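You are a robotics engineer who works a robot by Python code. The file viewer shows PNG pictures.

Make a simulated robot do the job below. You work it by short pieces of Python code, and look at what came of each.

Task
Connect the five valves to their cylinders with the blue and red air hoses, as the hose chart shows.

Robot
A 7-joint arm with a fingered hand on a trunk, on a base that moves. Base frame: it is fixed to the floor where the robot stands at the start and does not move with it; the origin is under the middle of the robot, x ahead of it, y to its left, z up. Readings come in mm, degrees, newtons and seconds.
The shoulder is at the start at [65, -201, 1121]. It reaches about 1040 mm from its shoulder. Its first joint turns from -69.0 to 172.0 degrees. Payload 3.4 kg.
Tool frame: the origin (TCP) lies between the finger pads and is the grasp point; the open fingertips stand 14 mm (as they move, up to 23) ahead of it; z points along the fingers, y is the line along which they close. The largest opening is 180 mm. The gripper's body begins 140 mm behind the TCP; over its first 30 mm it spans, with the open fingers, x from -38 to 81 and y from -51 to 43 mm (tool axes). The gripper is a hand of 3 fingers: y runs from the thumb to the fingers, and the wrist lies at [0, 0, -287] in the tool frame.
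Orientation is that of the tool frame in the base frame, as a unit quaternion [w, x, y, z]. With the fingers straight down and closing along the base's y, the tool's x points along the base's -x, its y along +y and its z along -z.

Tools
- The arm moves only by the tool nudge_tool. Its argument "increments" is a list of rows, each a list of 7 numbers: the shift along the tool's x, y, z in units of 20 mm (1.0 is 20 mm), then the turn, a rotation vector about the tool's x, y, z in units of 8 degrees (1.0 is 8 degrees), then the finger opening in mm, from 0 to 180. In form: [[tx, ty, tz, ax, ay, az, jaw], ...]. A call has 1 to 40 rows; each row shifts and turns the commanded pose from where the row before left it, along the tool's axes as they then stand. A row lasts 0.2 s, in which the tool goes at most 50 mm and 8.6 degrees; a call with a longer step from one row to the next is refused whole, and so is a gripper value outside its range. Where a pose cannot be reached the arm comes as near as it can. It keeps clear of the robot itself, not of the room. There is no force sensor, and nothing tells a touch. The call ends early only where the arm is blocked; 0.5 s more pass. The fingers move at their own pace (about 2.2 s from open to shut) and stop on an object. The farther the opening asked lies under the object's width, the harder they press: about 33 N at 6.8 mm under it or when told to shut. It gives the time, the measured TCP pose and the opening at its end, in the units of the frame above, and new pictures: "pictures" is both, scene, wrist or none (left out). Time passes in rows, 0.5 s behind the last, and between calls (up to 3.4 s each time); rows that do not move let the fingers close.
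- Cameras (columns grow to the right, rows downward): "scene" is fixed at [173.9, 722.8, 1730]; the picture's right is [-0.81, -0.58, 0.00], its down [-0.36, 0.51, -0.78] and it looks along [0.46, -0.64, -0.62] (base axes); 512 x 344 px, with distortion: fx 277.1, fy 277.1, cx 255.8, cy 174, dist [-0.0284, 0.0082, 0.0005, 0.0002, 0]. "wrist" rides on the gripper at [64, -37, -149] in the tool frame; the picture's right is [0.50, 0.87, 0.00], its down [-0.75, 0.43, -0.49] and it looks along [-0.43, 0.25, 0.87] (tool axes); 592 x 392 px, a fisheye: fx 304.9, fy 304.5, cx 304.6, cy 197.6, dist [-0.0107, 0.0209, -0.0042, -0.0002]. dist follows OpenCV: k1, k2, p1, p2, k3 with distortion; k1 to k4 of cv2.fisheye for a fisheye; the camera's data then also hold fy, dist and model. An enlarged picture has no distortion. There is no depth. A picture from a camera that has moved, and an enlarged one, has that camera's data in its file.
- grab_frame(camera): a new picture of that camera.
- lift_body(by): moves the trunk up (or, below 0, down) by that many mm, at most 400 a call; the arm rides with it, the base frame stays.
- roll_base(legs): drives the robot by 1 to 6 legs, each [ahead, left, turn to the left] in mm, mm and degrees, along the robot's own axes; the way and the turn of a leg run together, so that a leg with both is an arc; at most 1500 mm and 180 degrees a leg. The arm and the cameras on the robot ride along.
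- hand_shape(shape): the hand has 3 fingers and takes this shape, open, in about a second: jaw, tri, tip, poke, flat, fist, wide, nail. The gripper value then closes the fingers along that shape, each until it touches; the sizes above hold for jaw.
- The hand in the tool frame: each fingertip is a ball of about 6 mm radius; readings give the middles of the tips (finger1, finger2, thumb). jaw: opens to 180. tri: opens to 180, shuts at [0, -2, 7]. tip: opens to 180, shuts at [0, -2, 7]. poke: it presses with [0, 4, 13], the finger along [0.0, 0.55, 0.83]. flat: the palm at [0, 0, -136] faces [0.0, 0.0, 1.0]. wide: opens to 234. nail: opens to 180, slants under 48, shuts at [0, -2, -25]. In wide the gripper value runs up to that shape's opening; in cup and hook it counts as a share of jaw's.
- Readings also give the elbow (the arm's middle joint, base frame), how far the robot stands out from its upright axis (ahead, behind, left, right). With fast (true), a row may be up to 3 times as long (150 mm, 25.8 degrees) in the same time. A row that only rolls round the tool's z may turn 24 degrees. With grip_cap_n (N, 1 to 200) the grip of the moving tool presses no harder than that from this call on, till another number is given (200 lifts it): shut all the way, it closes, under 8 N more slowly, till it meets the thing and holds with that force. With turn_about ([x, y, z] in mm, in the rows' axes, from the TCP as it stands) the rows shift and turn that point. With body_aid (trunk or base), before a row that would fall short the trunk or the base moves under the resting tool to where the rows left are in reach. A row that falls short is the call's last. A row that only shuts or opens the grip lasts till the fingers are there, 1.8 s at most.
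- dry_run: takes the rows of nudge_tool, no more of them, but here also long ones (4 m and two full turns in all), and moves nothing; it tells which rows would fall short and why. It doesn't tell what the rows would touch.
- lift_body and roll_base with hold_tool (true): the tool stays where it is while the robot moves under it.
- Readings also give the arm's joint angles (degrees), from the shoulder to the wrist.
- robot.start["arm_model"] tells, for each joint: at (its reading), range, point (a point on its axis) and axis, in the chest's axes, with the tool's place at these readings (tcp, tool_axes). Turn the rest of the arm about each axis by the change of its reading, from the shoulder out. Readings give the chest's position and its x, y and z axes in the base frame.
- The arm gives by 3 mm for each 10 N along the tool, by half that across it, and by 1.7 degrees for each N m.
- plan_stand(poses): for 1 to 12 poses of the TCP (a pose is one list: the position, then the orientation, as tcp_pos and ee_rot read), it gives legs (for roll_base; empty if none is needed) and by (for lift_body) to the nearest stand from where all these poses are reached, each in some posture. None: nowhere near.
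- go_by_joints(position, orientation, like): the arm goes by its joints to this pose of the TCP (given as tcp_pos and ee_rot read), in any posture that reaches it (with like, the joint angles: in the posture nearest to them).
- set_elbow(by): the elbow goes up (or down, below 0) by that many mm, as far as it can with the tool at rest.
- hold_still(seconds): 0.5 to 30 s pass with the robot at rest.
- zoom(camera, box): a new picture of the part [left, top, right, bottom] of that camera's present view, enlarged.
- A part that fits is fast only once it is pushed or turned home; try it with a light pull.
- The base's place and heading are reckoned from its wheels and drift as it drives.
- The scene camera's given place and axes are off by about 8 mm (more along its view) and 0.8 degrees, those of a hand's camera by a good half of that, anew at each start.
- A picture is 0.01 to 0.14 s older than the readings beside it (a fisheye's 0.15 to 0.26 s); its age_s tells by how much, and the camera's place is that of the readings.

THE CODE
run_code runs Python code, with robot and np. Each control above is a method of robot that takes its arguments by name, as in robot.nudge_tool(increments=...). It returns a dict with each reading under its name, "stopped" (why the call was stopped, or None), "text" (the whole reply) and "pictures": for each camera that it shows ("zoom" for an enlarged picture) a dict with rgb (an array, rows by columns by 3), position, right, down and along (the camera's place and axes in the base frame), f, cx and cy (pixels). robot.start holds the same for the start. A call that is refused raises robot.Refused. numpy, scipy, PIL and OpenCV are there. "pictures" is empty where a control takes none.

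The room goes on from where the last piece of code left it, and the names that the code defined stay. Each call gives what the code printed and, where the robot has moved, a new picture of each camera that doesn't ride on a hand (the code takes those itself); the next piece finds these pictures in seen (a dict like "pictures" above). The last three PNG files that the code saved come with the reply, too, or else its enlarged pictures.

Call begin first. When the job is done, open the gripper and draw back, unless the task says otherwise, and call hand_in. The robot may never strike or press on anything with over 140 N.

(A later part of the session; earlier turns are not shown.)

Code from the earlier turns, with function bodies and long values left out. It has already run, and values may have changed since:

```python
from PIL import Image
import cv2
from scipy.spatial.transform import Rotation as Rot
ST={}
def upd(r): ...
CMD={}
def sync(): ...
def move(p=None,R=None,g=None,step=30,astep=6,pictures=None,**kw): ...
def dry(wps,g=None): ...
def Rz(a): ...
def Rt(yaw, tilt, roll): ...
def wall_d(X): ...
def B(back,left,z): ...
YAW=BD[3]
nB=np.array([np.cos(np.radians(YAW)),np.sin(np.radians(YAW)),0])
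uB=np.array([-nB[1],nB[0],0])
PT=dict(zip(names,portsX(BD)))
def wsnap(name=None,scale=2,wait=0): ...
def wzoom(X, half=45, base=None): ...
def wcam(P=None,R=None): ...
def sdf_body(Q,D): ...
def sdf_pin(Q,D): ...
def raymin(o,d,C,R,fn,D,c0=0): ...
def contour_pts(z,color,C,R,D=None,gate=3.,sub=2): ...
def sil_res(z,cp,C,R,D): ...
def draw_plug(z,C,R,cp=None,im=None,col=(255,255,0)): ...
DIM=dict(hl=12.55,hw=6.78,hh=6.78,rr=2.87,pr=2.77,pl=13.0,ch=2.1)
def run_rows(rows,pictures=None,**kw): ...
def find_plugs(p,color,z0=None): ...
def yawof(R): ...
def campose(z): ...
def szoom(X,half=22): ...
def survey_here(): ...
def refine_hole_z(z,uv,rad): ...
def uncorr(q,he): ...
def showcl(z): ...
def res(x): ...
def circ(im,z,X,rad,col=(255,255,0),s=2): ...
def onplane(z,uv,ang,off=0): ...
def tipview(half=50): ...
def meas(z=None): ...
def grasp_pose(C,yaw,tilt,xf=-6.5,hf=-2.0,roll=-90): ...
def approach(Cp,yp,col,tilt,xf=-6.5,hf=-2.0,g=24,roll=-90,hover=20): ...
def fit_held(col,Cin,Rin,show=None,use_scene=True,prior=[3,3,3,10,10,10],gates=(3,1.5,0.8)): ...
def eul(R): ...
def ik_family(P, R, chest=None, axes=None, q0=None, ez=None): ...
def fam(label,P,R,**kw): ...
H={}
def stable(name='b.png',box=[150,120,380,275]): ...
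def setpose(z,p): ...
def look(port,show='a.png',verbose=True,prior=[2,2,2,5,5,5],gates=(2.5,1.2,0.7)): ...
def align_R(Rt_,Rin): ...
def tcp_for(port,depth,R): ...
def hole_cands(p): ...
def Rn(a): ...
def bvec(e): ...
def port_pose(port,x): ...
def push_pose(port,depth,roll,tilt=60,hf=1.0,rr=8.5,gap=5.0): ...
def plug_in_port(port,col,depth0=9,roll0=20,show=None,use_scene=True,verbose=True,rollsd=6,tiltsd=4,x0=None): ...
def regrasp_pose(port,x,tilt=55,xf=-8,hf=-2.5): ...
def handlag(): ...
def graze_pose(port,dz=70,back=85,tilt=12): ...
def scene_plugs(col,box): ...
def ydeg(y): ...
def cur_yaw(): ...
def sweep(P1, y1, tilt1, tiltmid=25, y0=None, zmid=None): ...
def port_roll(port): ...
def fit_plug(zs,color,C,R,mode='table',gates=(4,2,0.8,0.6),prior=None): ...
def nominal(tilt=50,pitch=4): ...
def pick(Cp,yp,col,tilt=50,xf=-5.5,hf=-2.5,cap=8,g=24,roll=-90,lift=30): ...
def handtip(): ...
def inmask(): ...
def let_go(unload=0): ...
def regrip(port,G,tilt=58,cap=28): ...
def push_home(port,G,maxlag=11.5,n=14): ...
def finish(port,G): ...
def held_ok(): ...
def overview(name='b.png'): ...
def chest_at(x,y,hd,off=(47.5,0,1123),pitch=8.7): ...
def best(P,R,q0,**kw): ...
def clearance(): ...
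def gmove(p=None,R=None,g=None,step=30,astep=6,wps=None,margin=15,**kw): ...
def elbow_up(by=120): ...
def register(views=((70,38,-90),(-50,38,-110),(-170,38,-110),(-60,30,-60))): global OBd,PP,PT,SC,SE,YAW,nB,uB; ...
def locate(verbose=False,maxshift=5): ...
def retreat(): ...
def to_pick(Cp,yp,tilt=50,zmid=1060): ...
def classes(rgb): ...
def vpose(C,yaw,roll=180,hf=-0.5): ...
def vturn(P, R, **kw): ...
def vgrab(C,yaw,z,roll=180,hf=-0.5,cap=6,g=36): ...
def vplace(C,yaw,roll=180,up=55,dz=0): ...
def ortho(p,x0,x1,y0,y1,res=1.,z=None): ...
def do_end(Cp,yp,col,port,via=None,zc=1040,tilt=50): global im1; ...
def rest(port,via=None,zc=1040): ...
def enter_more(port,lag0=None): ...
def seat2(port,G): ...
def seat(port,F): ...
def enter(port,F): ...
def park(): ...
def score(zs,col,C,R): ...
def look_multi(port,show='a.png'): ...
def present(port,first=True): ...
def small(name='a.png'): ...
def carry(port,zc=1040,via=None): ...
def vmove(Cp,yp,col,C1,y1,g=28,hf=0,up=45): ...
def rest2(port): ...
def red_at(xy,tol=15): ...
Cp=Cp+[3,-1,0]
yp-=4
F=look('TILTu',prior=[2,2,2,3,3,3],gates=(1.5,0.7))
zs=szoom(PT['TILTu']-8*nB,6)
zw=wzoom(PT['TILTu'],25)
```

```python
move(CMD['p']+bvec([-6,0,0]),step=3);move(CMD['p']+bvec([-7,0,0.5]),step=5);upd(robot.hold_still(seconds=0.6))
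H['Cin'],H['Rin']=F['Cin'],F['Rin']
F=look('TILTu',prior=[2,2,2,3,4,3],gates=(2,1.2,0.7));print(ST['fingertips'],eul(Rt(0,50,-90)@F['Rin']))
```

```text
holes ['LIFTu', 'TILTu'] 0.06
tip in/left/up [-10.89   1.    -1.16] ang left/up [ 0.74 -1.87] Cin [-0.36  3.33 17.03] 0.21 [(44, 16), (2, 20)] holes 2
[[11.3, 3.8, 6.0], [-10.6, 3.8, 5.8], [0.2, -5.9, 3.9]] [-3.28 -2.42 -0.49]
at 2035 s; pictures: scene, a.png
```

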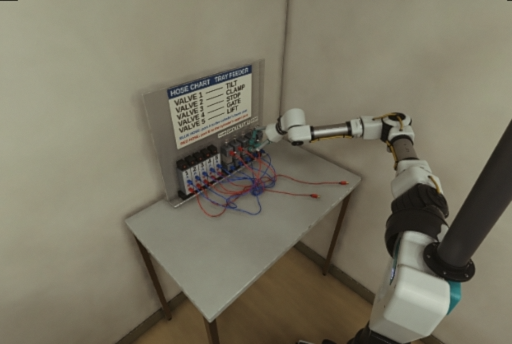

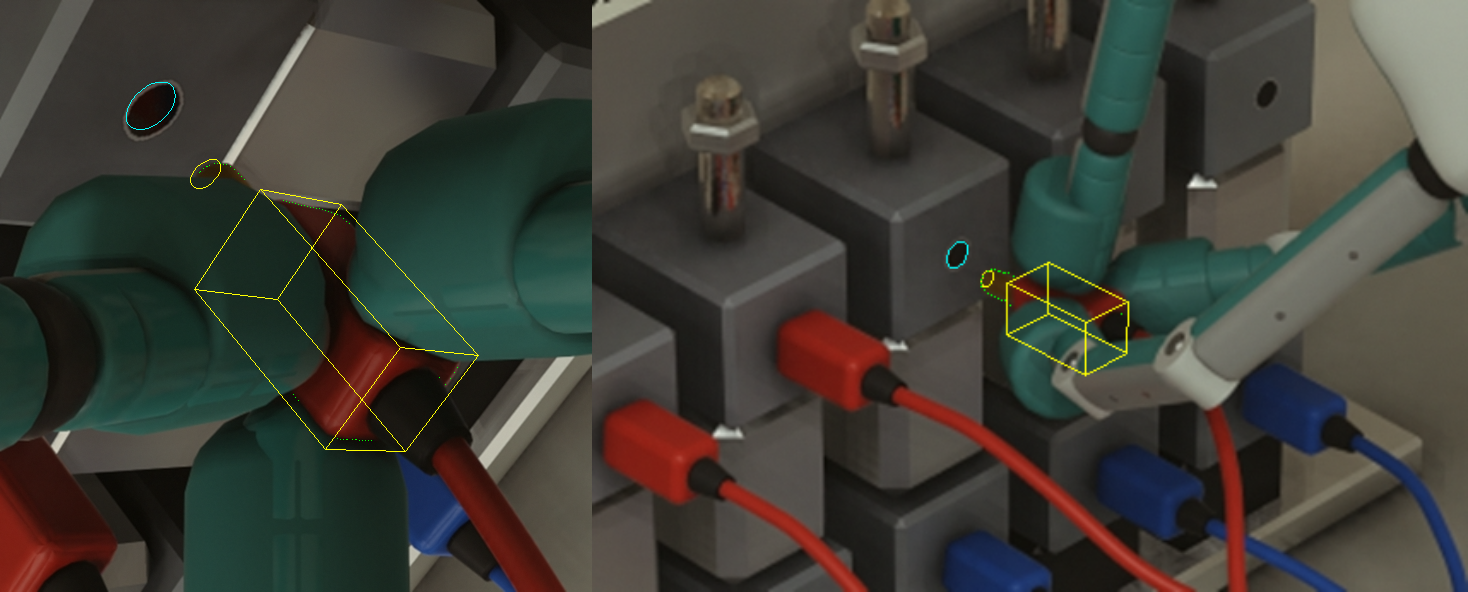

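```python
H['Cin'],H['Rin']=F['Cin'],F['Rin'];port='TILTu'
# square up, then to the mouth
Rn_=align_R(F['Rt'],H['Rin'])@F['Rt'].T;tipin=H['Cin']+H['Rin'][:,0]*(DIM['hl']+DIM['pl']);R2=Rn_@CMD['R']
move(CMD['p']+CMD['R']@tipin-R2@tipin,R2,astep=3)
move(CMD['p']+bvec(np.array([-4,0,0.5])-F['eb']),step=4);upd(robot.hold_still(seconds=0.6))
for k in range(4):
    e,lag=handtip();print(e)
    if np.hypot(e[1],e[2]-0.5)<0.4 and e[0]>-3.5: break
    move(CMD['p']+bvec([np.clip(-2.5-e[0],-1,1.5),-0.75*e[1],-0.75*(e[2]-0.5)]));upd(robot.hold_still(seconds=0.6))
F=look('TILTu',prior=[1.5,1.5,1.5,2,3,2],gates=(2,1.2,0.7))
zs=szoom(PT['TILTu']-8*nB,6);zw=wzoom(PT['TILTu'],25)
Image.fromarray(np.hstack([zw['rgb'],cv2.resize(zs['rgb'],(876,592))])).save('b.png')
```

```text
[-2.98  1.4  -0.02]
[-3.25 -0.89  0.69]
[-3.12 -0.18  0.22]
holes ['LIFTu'] 0.01
tip in/left/up [-2.94 -0.69 -0.63] ang left/up [-0.8  -0.52] Cin [-0.23  3.57 17.49] 0.21 [(42, 29), (3, 19)] holes 1
at 2040 s; pictures: scene, a.png, b.png
```

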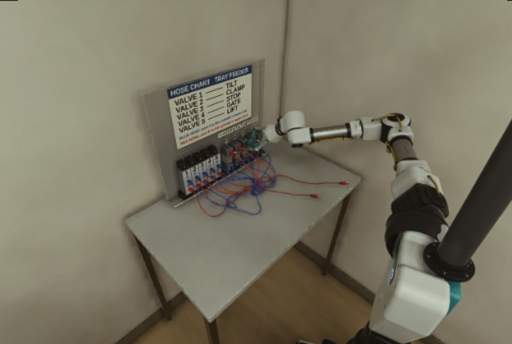

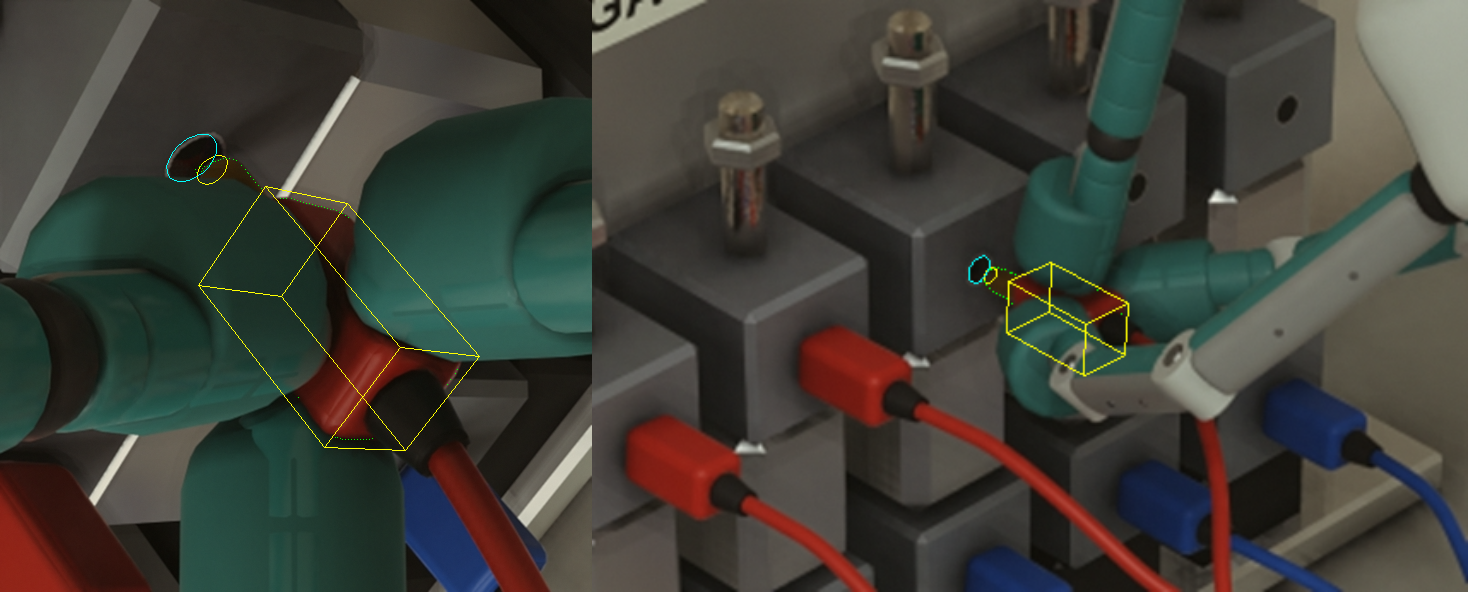

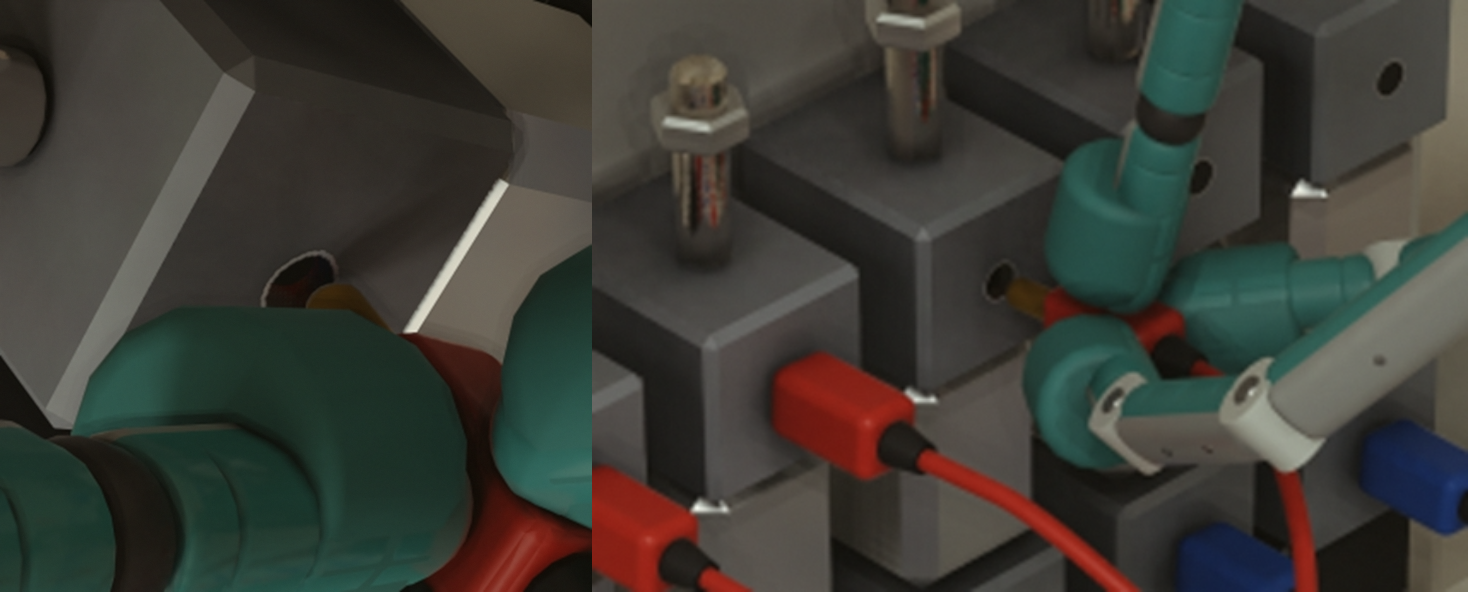

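```python
H['Cin'],H['Rin']=F['Cin'],F['Rin']
e,lag=handtip();lag0=lag[0];m0=inmask();ims=[]
move(CMD['p']+bvec([1.0,-e[1],0.4-e[2]]));upd(robot.hold_still(seconds=0.6))
for k in range(4):
    e,lag=handtip();ch=int((inmask()^m0).sum());print('  hand',e,'lag',round(lag[0]-lag0,1),'chg',ch,ST['fingertips'][2])
    zs=szoom(PT['TILTu']-8*nB,6);ims.append(cv2.resize(zs['rgb'][100:240,190:370],None,fx=2,fy=2,interpolation=cv2.INTER_CUBIC))
    if k==3 or ch>5000: break
    move(CMD['p']+bvec([2.0,-0.6*e[1],-0.6*(e[2]-0.4)]));upd(robot.hold_still(seconds=0.5))
Image.fromarray(np.hstack(ims)).save('b.png')
F=look('TILTu',prior=[1.5,1.5,1.5,2,3,2],gates=(2,1.2,0.7))
```

```text
hand [-1.7   0.63  0.38] lag 0.2 chg 990 [-0.3, -5.0, 3.2]
  hand [-0.01 -0.26  0.35] lag -0.1 chg 1741 [-0.3, -5.0, 3.2]
  hand [ 2.34  0.05 -0.13] lag 0.3 chg 1530 [-0.3, -5.0, 3.2]
  hand [ 3.66 -0.05  0.63] lag -0.4 chg 2916 [-0.3, -5.0, 3.2]
holes ['LIFTu'] 0.0
tip in/left/up [ 1.87 -0.3  -0.2 ] ang left/up [ 0.26 -3.16] Cin [ 0.31  4.55 15.91] 0.31 [(39, 9), (5, 15)] holes 1
at 2046 s; pictures: scene, b.png, a.png
```

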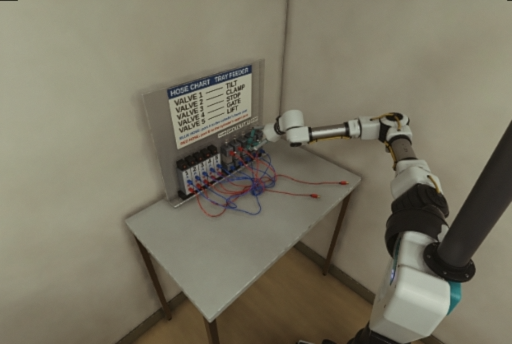

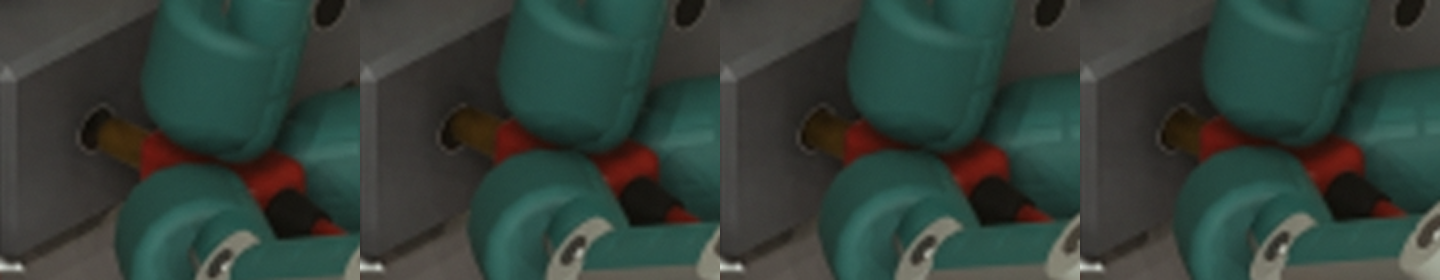

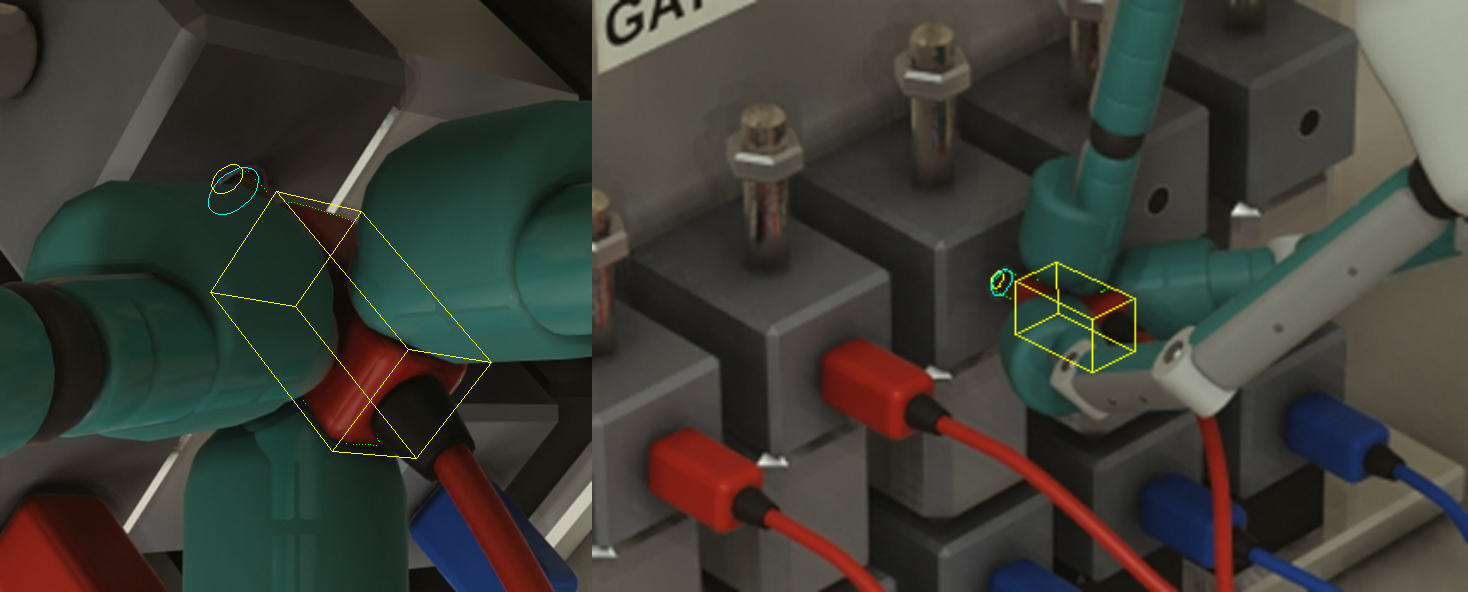

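```python
ims=[]
for k in range(3):
    move(CMD['p']+bvec([2.0,-0.6*e[1],-0.6*(e[2]-0.2)]));upd(robot.hold_still(seconds=0.5))
    e,lag=handtip();ch=int((inmask()^m0).sum());print('  hand',e,'lag',round(lag[0]-lag0,1),'chg',ch,ST['fingertips'][2])
    zs=szoom(PT['TILTu']-8*nB,6);ims.append(cv2.resize(zs['rgb'][100:240,190:370],None,fx=2,fy=2,interpolation=cv2.INTER_CUBIC))
    if e[0]>7.8 or lag[0]-lag0<-4.5: break
Image.fromarray(np.hstack(ims)).save('b.png')
G=plug_in_port(port,'red',6,H['proll'],show='a.png')
```

```text
hand [ 4.77 -0.11  1.17] lag -1.3 chg 4116 [-0.3, -5.0, 3.2]
  hand [ 6.75  0.11 -0.39] lag -1.3 chg 3732 [0.1, -4.7, 3.1]
  hand [ 8.29 -0.23  0.23] lag -1.7 chg 5541 [0.1, -4.7, 3.1]
TILTu depth 6.7 roll 5 pitch -2.1 yaw -2.9 rms 0.21 [47, 3] holes 1
at 2050 s; pictures: scene, b.png, a.png
```

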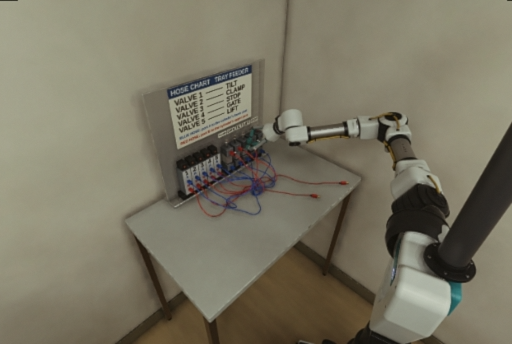

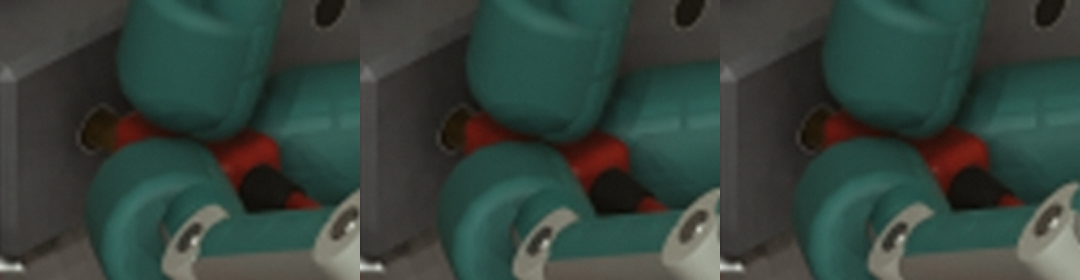

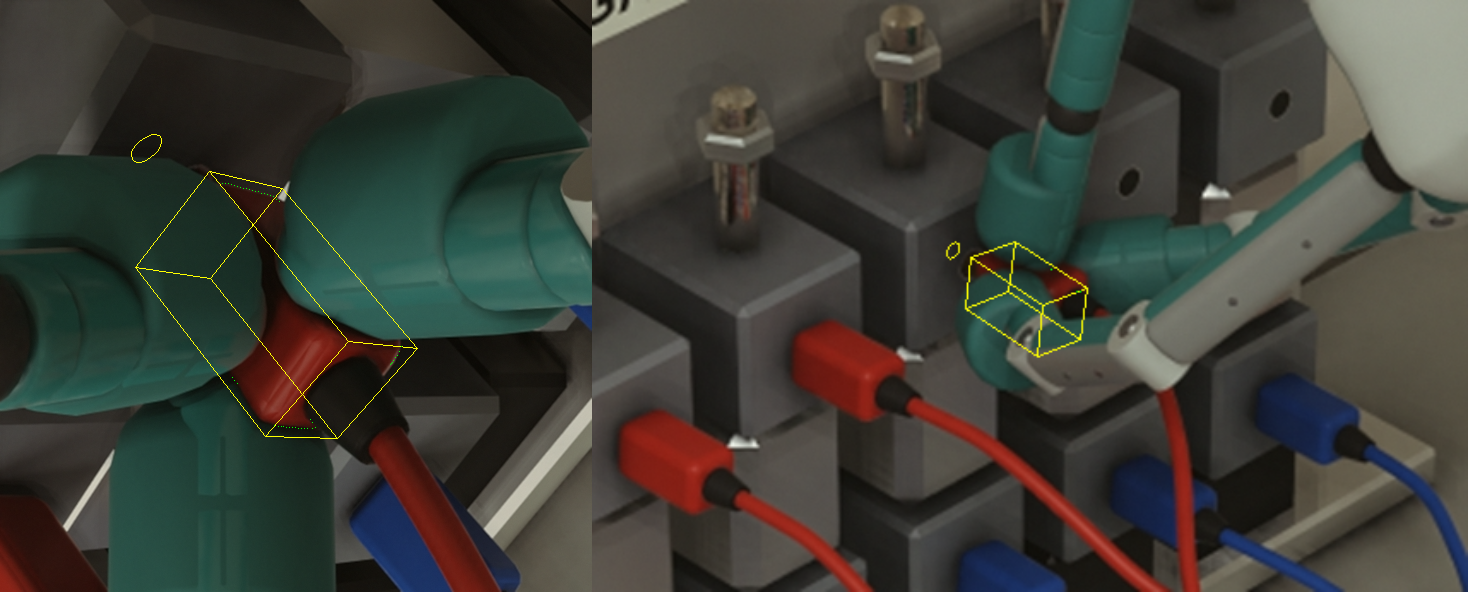

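```python
move(CMD['p']+bvec([1.5,0,0]));upd(robot.hold_still(seconds=0.5));G=plug_in_port(port,'red',7,H['proll'])
G=seat2(port,G);retreat();park();overview()
```

```text
TILTu depth 7.2 roll 6 pitch -4.0 yaw -3.0 rms 0.22 [43, 3] holes 1
TILTu depth 5.6 roll 6 pitch -0.6 yaw -1.5 rms 0.34 [174, 17] holes 1
regrip 11.8 [[10.2, 5.5, 6.2], [-9.4, 4.2, 6.9], [0.3, -5.7, 4.2]]
TILTu depth 6.7 roll 5 pitch -3.6 yaw -4.6 rms 0.33 [28, 8] holes 1
  depth 6.5 pitch -6.1 yaw -2.2 | hand 7.0 lag -0.3 [31, 4] 1
  depth 6.6 pitch -3.1 yaw -3.6 | hand 7.4 lag 1.5 [27, 7] 1
  depth 7.0 pitch -3.3 yaw -0.4 | hand 8.6 lag 2.5 [32, 6] 1
  depth 7.7 pitch -3.4 yaw -3.3 | hand 9.3 lag 4.0 [31, 6] 1
  depth 8.2 pitch -0.9 yaw -1.8 | hand 10.2 lag 4.7 [31, 7] 1
  depth 8.5 pitch -0.2 yaw -1.2 | hand 11.8 lag 4.6 [27, 6] 1
  depth 9.6 pitch -4.5 yaw -2.0 | hand 12.1 lag 5.7 [27, 10] 1
  depth 9.3 pitch -1.5 yaw -1.3 | hand 13.1 lag 6.3 [30, 10] 1
  depth 12.8 pitch 4.0 yaw -0.1 | hand 16.3 lag 4.5 [20, 13] 1
  depth 13.1 pitch -2.5 yaw -1.1 | hand 16.6 lag 5.7 [29, 6] 1
  depth 13.3 pitch -0.9 yaw -1.4 | hand 16.9 lag 7.0 [29, 9] 1
  depth 12.1 pitch -2.2 yaw 0.8 | hand 21.4 lag 3.9 [52, 3] 2
slipping
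pull: hand gave 0.7, lag 2.5
TILTu depth 12.4 roll 2 pitch -2.4 yaw 0.5 rms 0.28 [142, 18] holes 2
at 2091 s; pictures: scene, a.png, b.png
```

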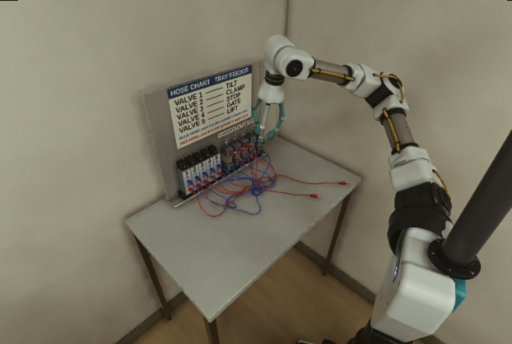

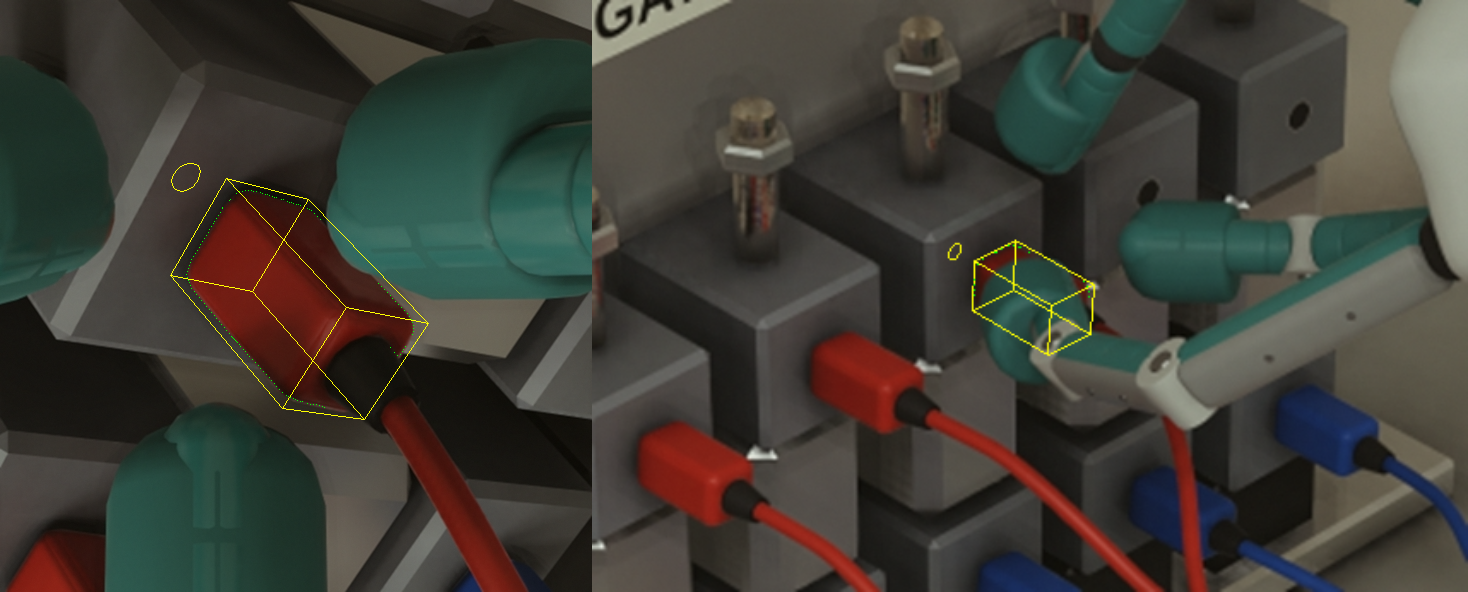

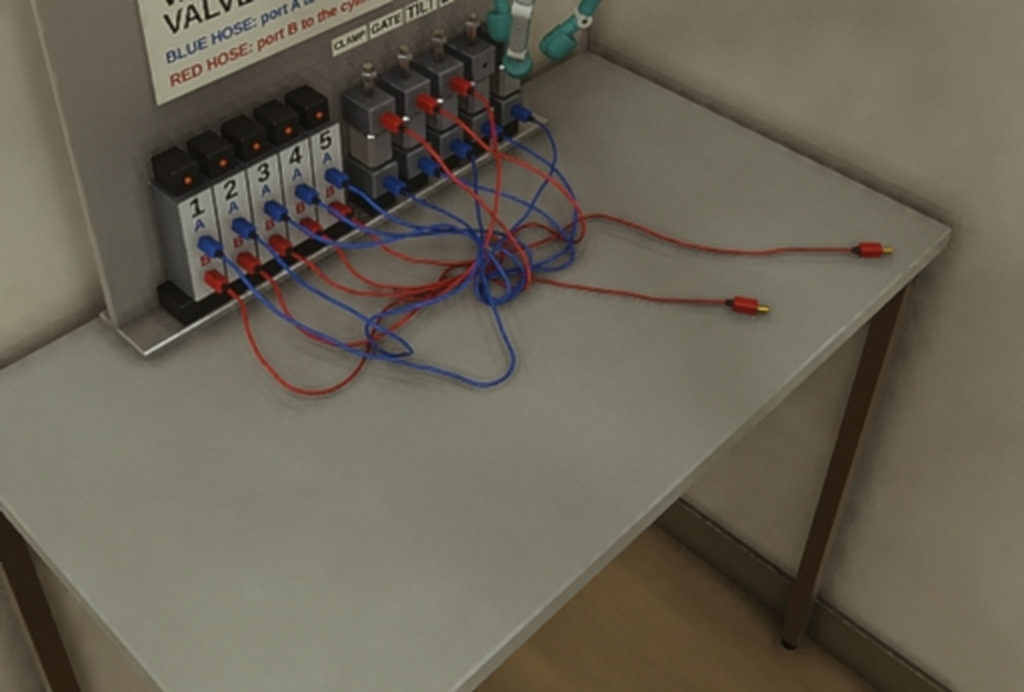

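```python
upd(robot.lift_body(by=40));sync();print(ST['chest position'])
Cp,yp=red_at(np.array([403,-358]));Cp=Cp+[2,-4,0];yp-=5
Pg,Rg=grasp_pose(Cp,yp,50);print(wall_d(Pg))
for dz in (0,50):fam('g',Pg+[0,0,dz],Rg)
for P,R in sweep(Pg+Rz(ydeg(yp))@[-15,0,115],ydeg(yp),25,zmid=1100): fam(str(np.round(P)),P,R)
for port in ['LIFTu','STOPu']:
    Ri=Rn(port_roll(port))@align_R(Rt(YAW,50,-90),nominal(50,7)[1]);fam(port,tcp_for(port,-14,Ri),Ri)
```

```text
[59.7, 249.3, 1281.4]
[(array([ 403., -358.]), -138), (array([ 477., -190.]), -154)]
155.92711333888292
g [(-145, 213, 1299, -100, -5), (-135, 204, 1281, -104, -5), (-125, 199, 1266, -107, -6), (-115, 195, 1253, -110, -6), (-105, 193, 1241, -112, -7), (-95, 191, 1229, -114, -7)]
g [(-145, 198, 1310, -108, -6), (-135, 192, 1293, -111, -6), (-125, 188, 1279, -114, -7)]
[ 593.  -62. 1155.] [(-145, 236, 1465, -80, -89), (-135, 224, 1432, -86, -88), (-125, 218, 1405, -91, -87), (-115, 215, 1383, -95, -86), (-105, 214, 1363, -98, -86), (-95, 215, 1344, -102, -86), (-85, 216, 1326, -105, -85), (-75, 219, 1308, -108, -85), (-65, 224, 1289, -112, -85)]
[ 550. -134. 1104.] [(-145, 187, 1386, -92, -63), (-135, 183, 1364, -96, -62), (-125, 182, 1346, -98, -62), (-115, 181, 1332, -101, -63), (-105, 181, 1320, -103, -63), (-95, 181, 1309, -105, -63), (-85, 182, 1297, -107, -63), (-75, 184, 1286, -109, -63), (-65, 186, 1274, -111, -63), (-55, 188, 1260, -113, -64)]
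[ 508. -206. 1101.] [(-145, 164, 1338, -106, -43), (-135, 163, 1325, -108, -43), (-125, 163, 1316, -109, -44), (-115, 163, 1309, -111, -44), (-105, 163, 1302, -112, -44), (-95, 164, 1296, -113, -44), (-85, 164, 1291, -114, -44), (-75, 164, 1285, -114, -44)]
[ 465. -277. 1087.] []
[ 423. -349. 1012.] [(-125, 143, 1263, -114, -14), (-115, 143, 1268, -113, -14), (-105, 143, 1272, -113, -14), (-95, 143, 1276, -112, -14), (-85, 143, 1280, -112, -14), (-75, 143, 1283, -111, -14), (-65, 143, 1288, -110, -14), (-55, 143, 1293, -109, -14), (-45, 143, 1299, -108, -13)]
LIFTu [(-145, 177, 1298, -30, -88), (-135, 175, 1286, -31, -91), (-125, 173, 1277, -32, -94), (-115, 172, 1268, -33, -97), (-105, 172, 1260, -34, -99), (-95, 171, 1252, -35, -101), (-85, 171, 1245, -36, -103), (-75, 172, 1236, -37, -106), (-65, 172, 1227, -38, -108), (-55, 173, 1215, -39, -111), (-45, 175, 1201, -41, -114)]
STOPu [(-145, 166, 1288, -26, -96), (-135, 165, 1280, -27, -99), (-125, 164, 1273, -28, -102), (-115, 163, 1268, -29, -103), (-105, 163, 1262, -29, -105), (-95, 163, 1257, -30, -107), (-85, 163, 1252, -31, -108), (-75, 163, 1246, -31, -110), (-65, 163, 1240, -32, -112), (-55, 163, 1232, -33, -114), (-45, 164, 1222, -35, -117)]
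at 2092 s; pictures: scene, 4075_zoom.png
```

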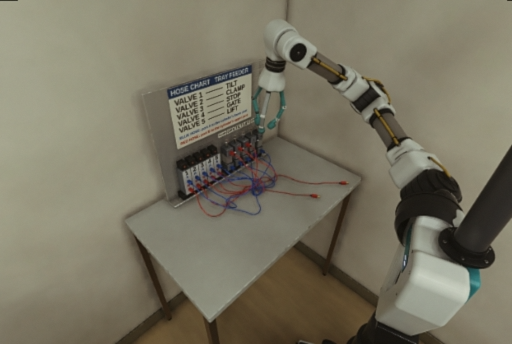

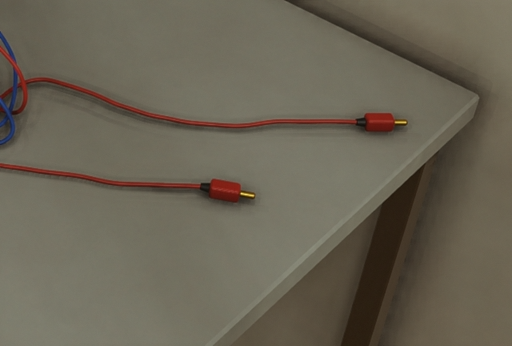

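```python
W5=[(np.array([600,-62,1130.]),Rt(324,15,-90)),(np.array([565,-140,1060.]),Rt(290,20,-90)),(np.array([525,-220,1010.]),Rt(255,25,-90)),(np.array([475,-295,980.]),Rt(230,35,-90)),(Pg+[0,0,45],Rg)]
for P,R in W5: fam(str(np.round(P)),P,R)
print(dry(W5+[(Pg,Rg)])['text'][:600])
```

```text
[ 600.  -62. 1130.] [(-145, 234, 1453, -78, -85), (-135, 223, 1420, -84, -85), (-125, 217, 1393, -89, -84), (-115, 214, 1371, -93, -84), (-105, 213, 1351, -96, -84), (-95, 214, 1332, -99, -84), (-85, 215, 1314, -102, -84), (-75, 218, 1296, -106, -84), (-65, 223, 1276, -109, -85), (-55, 230, 1254, -113, -85)]
[ 565. -140. 1060.] [(-145, 203, 1387, -88, -52), (-135, 197, 1361, -93, -52), (-125, 194, 1341, -96, -52), (-115, 192, 1324, -99, -53), (-105, 191, 1309, -101, -53), (-95, 192, 1296, -104, -54), (-85, 192, 1282, -106, -54), (-75, 194, 1268, -108, -55), (-65, 196, 1252, -111, -55), (-55, 200, 1234, -114, -56)]
[ 525. -220. 1010.] [(-145, 193, 1352, -96, -26), (-135, 188, 1331, -100, -26), (-125, 185, 1315, -102, -26), (-115, 184, 1301, -105, -27), (-105, 183, 1289, -107, -27), (-95, 183, 1278, -109, -28), (-85, 183, 1266, -110, -28), (-75, 183, 1255, -112, -29), (-65, 185, 1242, -114, -29)]
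[ 475. -295.  980.] [(-145, 191, 1332, -103, -11), (-135, 186, 1314, -106, -11), (-125, 183, 1299, -109, -12), (-115, 182, 1287, -111, -12), (-105, 180, 1276, -113, -13), (-95, 180, 1266, -114, -13)]
[ 411. -358.  942.] [(-145, 199, 1309, -107, -6), (-135, 193, 1292, -110, -6), (-125, 189, 1278, -113, -7)]
every row is in reach
fingertips at the last pose, as now bent (base frame): [[401.0, -343.0, 884.0], [421.0, -368.0, 885.0], [397.0, -367.0, 907.0]]
at 2092 s; pictures: scene
```

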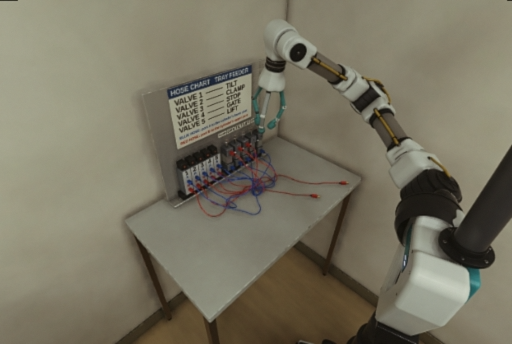

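```python
gmove(B(260,-40,1200),Rt(YAW,10,-90),step=40)
for P,R in W5:
    elbow_up();sync();gmove(P,R,g=24,step=35,astep=8)
elbow_up();sync();print(ST['joint angles'],clearance())
F=pick(Cp,yp,'red',tilt=50);im1=np.array(Image.open('a.png'));print(held_ok());overview()
```

```text
[115.4, 73.6, -143.4, 100.8, 85.8, -108.9, -6.3] 93.93476935686152
plug [ 406.55 -359.46  889.5 ] -144.2 0.09 [(106, 45)]
closed [-0.86 -0.79 -0.57] 17.4 [[11.1, 4.1, 6.0], [-12.4, 5.8, 6.4], [-0.2, -7.8, 4.7]]
held 16.1 [[11.1, 4.1, 6.0], [-11.4, 4.6, 6.3], [-0.2, -7.8, 4.7]] [-1.13  1.98 14.34] [-144.44    3.77    0.18] 0.24 [(47, 0)]
True
at 2116 s; pictures: scene, a.png, b.png
```

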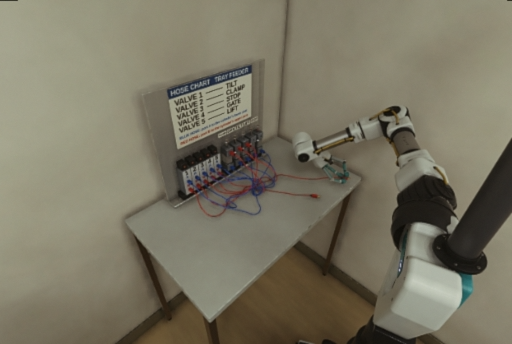

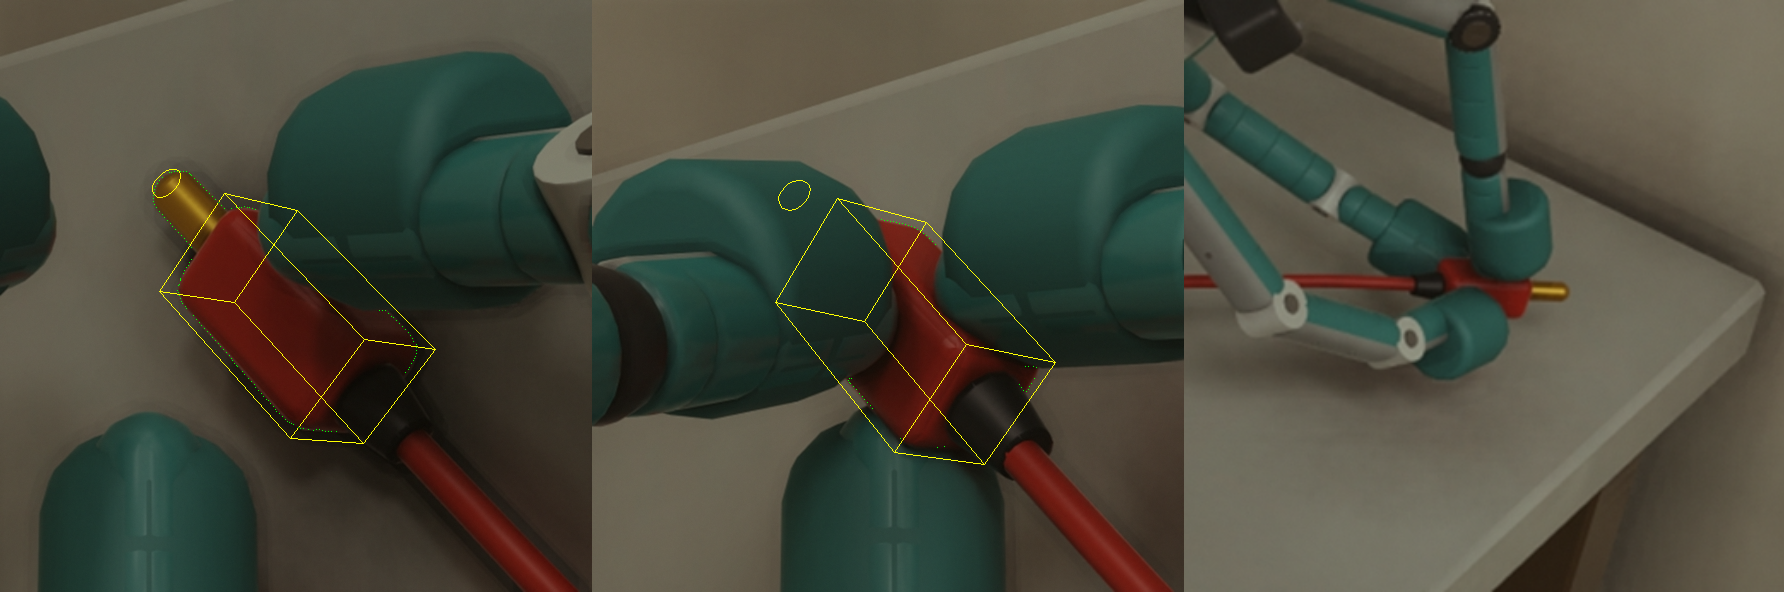

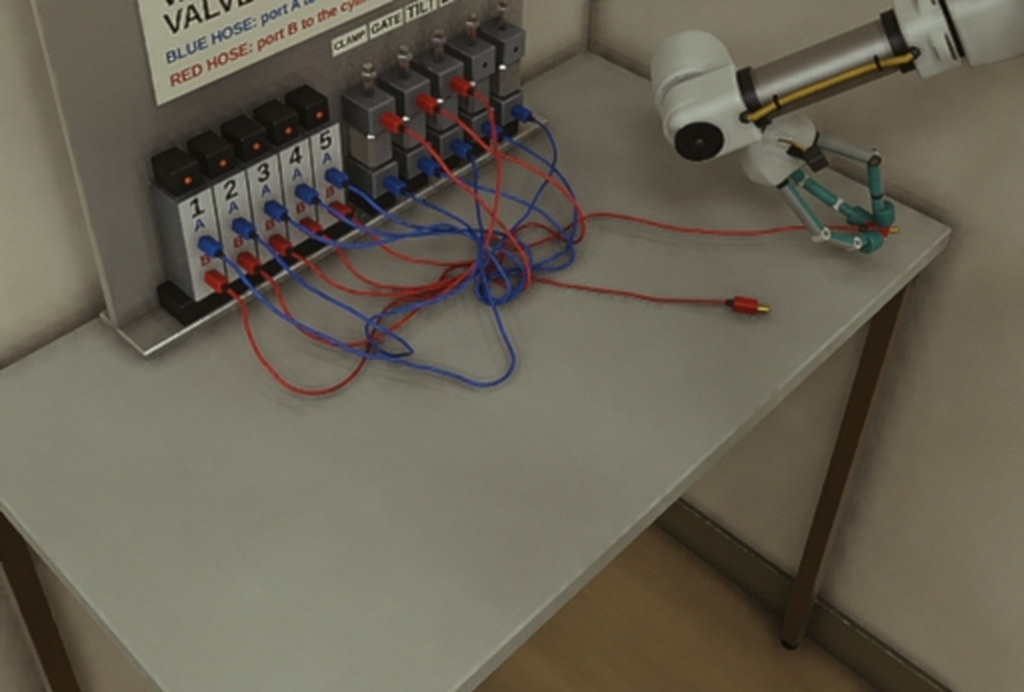

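```python
Wc=[(np.array([475,-315,965.]),Rt(232,38,-90)),(np.array([545,-285,1000.]),Rt(262,28,-90)),(np.array([620,-260,1030.]),Rt(293,28,-90)),(np.array([690,-240,1055.]),Rt(323,32,-90)),(B(115,-236,1071),Rt(YAW,38,-90))]
ok=True
for P,R in Wc:
    Fm=ik_family(P,R);print(np.round(P),[(int(q[2]),int(wall_d(e)),int(e[2]),int(q[5]),int(q[6])) for q,e in Fm][:5]);ok&=len(Fm)>2
t=dry(Wc)['text'];print(t[:200])
if ok and t.startswith('every row'):
    for P,R in Wc:
        if wall_d(ST['elbow'])<200 or ST['elbow'][2]<1180: elbow_up()
        gmove(P,R,step=25,astep=6)
    print(ST['joint angles'],ST['fingertips'],held_ok());overview()
```

```text
[ 475. -315.  965.] [(-145, 189, 1310, -105, -14), (-135, 185, 1292, -108, -14), (-125, 182, 1277, -110, -15), (-115, 180, 1265, -113, -15), (-105, 179, 1254, -114, -16)]
[ 545. -285. 1000.] [(-145, 177, 1314, -97, -40), (-135, 175, 1297, -100, -41), (-125, 173, 1285, -102, -41), (-115, 172, 1274, -104, -42), (-105, 172, 1265, -105, -42)]
[ 620. -260. 1030.] [(-145, 183, 1327, -87, -67), (-135, 180, 1309, -90, -68), (-125, 178, 1295, -92, -69), (-115, 178, 1283, -94, -70), (-105, 177, 1272, -96, -71)]
[ 690. -240. 1055.] [(-145, 180, 1325, -73, -96), (-135, 177, 1308, -76, -97), (-125, 176, 1295, -78, -98), (-115, 176, 1284, -80, -99), (-105, 175, 1273, -81, -100)]
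[ 742. -225. 1071.] [(-145, 168, 1307, -56, -127), (-135, 167, 1295, -58, -128), (-125, 166, 1285, -59, -129), (-115, 166, 1277, -61, -129), (-105, 166, 1270, -62, -130)]
every row is in reach
fingertips at the last pose, as now bent (base frame): [[742.0, -235.0, 1065.0], [744.0, -214.0, 1064.0], [752.0, -227.0, 1073.0]]
[126.3, 82.0, -130.6, 110.6, 61.8, -56.8, -127.2] [[10.0, 4.8, 6.3], [-11.8, 5.9, 6.5], [-0.3, -7.0, 5.2]] True
at 2135 s; pictures: scene, b.png
```

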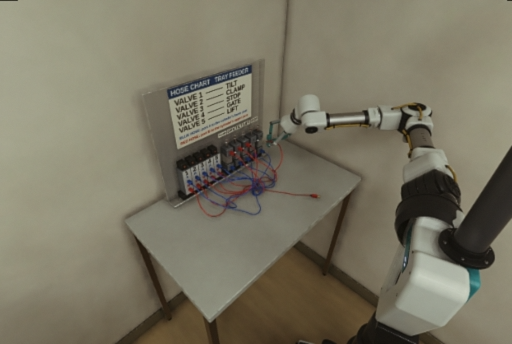

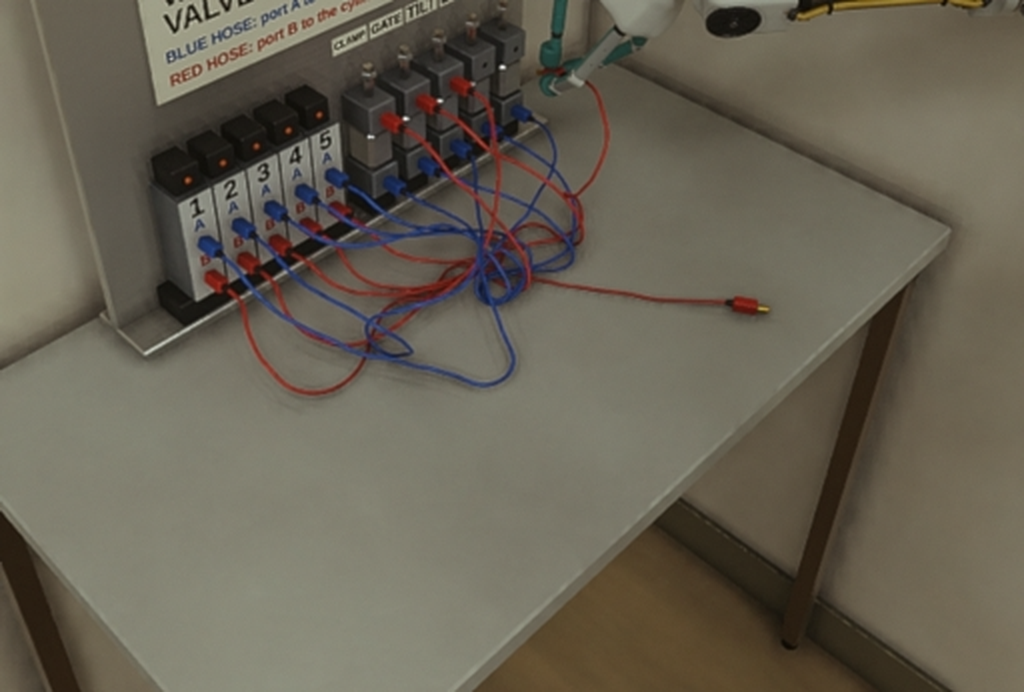

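```python
def mouth(port,F,up=0.3):
    H['port']=port
    if np.abs(F['ang']).max()>2:
        Rn_=align_R(F['Rt'],H['Rin'])@F['Rt'].T;Rn_=Rot.from_rotvec(0.7*Rot.from_matrix(Rn_).as_rotvec()).as_matrix()
        tipin=H['Cin']+H['Rin'][:,0]*(DIM['hl']+DIM['pl']);R2=Rn_@CMD['R'];move(CMD['p']+CMD['R']@tipin-R2@tipin,R2,astep=3)
    move(CMD['p']+bvec(np.array([-5,0,up])-F['eb']),step=5);upd(robot.hold_still(seconds=0.5))
    for k in range(4):
        F=look(port,prior=[1.5,1.5,1.5,2,3,2],gates=(2,1.2,0.7));w=0.6
        H['Cin']=(1-w)*H['Cin']+w*F['Cin'];H['Rin']=Rot.from_matrix([H['Rin'],F['Rin']]).mean(weights=[1-w,w]).as_matrix();e=F['eb']
        if e[0]>-3.6 and np.hypot(e[1],e[2]-up)<0.6: break
        move(CMD['p']+bvec([np.clip(-2.6-e[0],-1,1.5),-0.75*e[1],-0.75*(e[2]-up)]));upd(robot.hold_still(seconds=0.5))
    return F
def feed(port,up=0.3):
    e,lag=handtip();lag0=lag[0];m0=inmask();ims=[]
    for k in range(8):
        move(CMD['p']+bvec([2.1,-0.6*e[1],-0.6*(e[2]-up)]));e,lag=handtip();ch=int((inmask()^m0).sum());print('  hand',e,'lag',round(lag[0]-lag0,1),'chg',ch)
        zs=szoom(PT[port]-8*nB,6);ims.append(zs['rgb'][100:240,190:370])
        if e[0]>7.8 or ch>(5000 if e[0]<4 else 7000) or lag[0]-lag0<-4.5: break
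    Image.fromarray(cv2.resize(np.hstack(ims),None,fx=1.4,fy=1.4,interpolation=cv2.INTER_CUBIC)).save('b.png')
    C,R=campose(locate());Rp=R@H['Rin'];H['proll']=float(np.degrees(np.arctan2(-Rp[:,2]@uB,Rp[2,2])));H['handdepth']=e[0]
    return plug_in_port(port,H['col'],min(e[0],7.5),H['proll'],show='a.png')
port='LIFTu';F=present(port);print('d',F['p']['d'])
assert F['n'][1][1]>=8 and np.hypot(*F['eb'][1:])<6
F=mouth(port,F);G=feed(port)
```

```text
holes ['LIFTu', 'STOPu'] 0.05
in hand [-1.81  3.58 15.86] [-2.09  4.15 -0.82] 80
holes ['LIFTu', 'STOPu'] 0.05
tip in/left/up [-18.53   0.02  -0.86] ang left/up [-2.12  2.41] Cin [-1.7   3.76 15.65] 0.27 [(46, 0), (10, 21)] holes 2
d [-0.01  0.56  0.02 -0.05  0.02 -0.03]
holes ['STOPu'] 0.01
tip in/left/up [-4.46  0.9   1.39] ang left/up [-1.04  0.5 ] Cin [-1.8   4.09 16.  ] 0.24 [(50, 0), (8, 20)] holes 1
holes ['STOPu'] 0.01
tip in/left/up [-2.9  -0.36 -0.36] ang left/up [-0.73 -0.53] Cin [-1.73  4.25 16.17] 0.24 [(45, 0), (9, 20)] holes 1
holes ['STOPu'] 0.01
tip in/left/up [-0.79 -0.54  1.03] ang left/up [-1.22  0.79] Cin [-1.61  3.29 15.99] 0.23 [(46, 0), (6, 21)] holes 1
holes ['STOPu'] 0.02
tip in/left/up [-2.79  0.32 -0.2 ] ang left/up [-1.15 -0.06] Cin [-1.81  3.33 16.32] 0.24 [(45, 0), (8, 20)] holes 1
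  hand [-0.49 -0.04 -1.01] lag 0.4 chg 1145
  hand [ 0.27  0.12 -0.51] lag -0.9 chg 1165
  hand [3.11 0.11 1.16] lag -0.2 chg 1150
  hand [4.99 0.2  1.01] lag -0.4 chg 1610
  hand [5.38 0.74 0.37] lag -2.1 chg 2016
  hand [ 7.73  0.09 -0.8 ] lag -1.9 chg 2728
  hand [ 7.27 -0.26  0.99] lag -4.4 chg 2746
  hand [10.26 -0.45 -0.2 ] lag -3.5 chg 6016
LIFTu depth 7.5 roll -4 pitch -2.3 yaw -0.3 rms 0.29 [47, 6] holes 1
at 2155 s; pictures: scene, a.png
```

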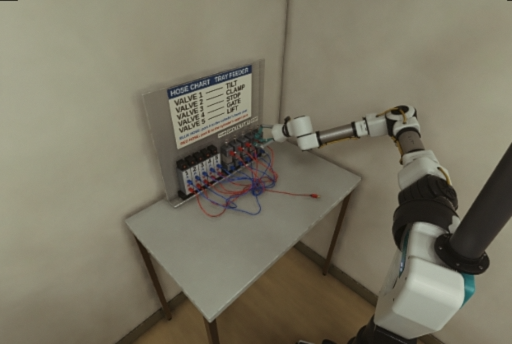

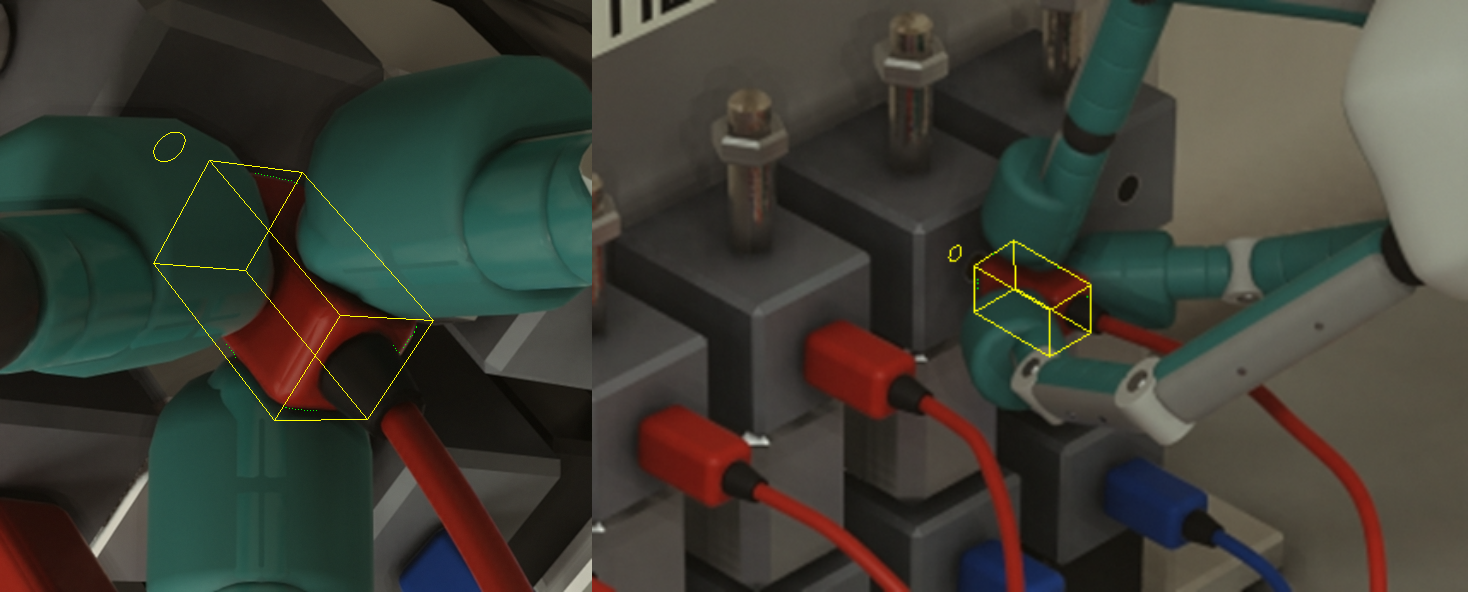

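```python
G=seat2(port,G);retreat();park();overview()
```

```text
LIFTu depth 6.4 roll -5 pitch 0.5 yaw 0.1 rms 0.23 [161, 22] holes 1
regrip 11.6 [[9.6, 4.5, 6.9], [-9.9, 5.1, 7.2], [0.0, -6.4, 5.1]]
LIFTu depth 7.5 roll -3 pitch -3.1 yaw -3.1 rms 0.28 [32, 5] holes 1
  depth 7.5 pitch -4.2 yaw -1.9 | hand 8.4 lag -0.9 [26, 9] 1
  depth 7.5 pitch -1.4 yaw -1.7 | hand 9.0 lag 0.8 [27, 11] 1
  depth 7.8 pitch -2.2 yaw -1.2 | hand 10.4 lag 1.5 [28, 6] 1
  depth 8.3 pitch -1.3 yaw -2.1 | hand 11.1 lag 3.0 [24, 6] 1
  depth 9.1 pitch -2.0 yaw -2.6 | hand 11.6 lag 4.8 [28, 8] 1
  depth 11.8 pitch -2.1 yaw -1.9 | hand 14.9 lag 2.9 [20, 10] 1
  depth 13.0 pitch -1.5 yaw -1.8 | hand 16.2 lag 3.8 [23, 8] 1
  depth 12.9 pitch -1.9 yaw -2.2 | hand 16.2 lag 6.0 [30, 7] 1
  depth 12.9 pitch -2.6 yaw -2.2 | hand 16.8 lag 6.9 [28, 12] 1
  depth 12.5 pitch -2.5 yaw 0.2 | hand 21.3 lag 4.0 [65, 3] 1
slipping
pull: hand gave 0.5, lag 2.4
LIFTu depth 12.4 roll -1 pitch -4.1 yaw 0.1 rms 0.25 [143, 20] holes 1
at 2198 s; pictures: scene, a.png, b.png
```

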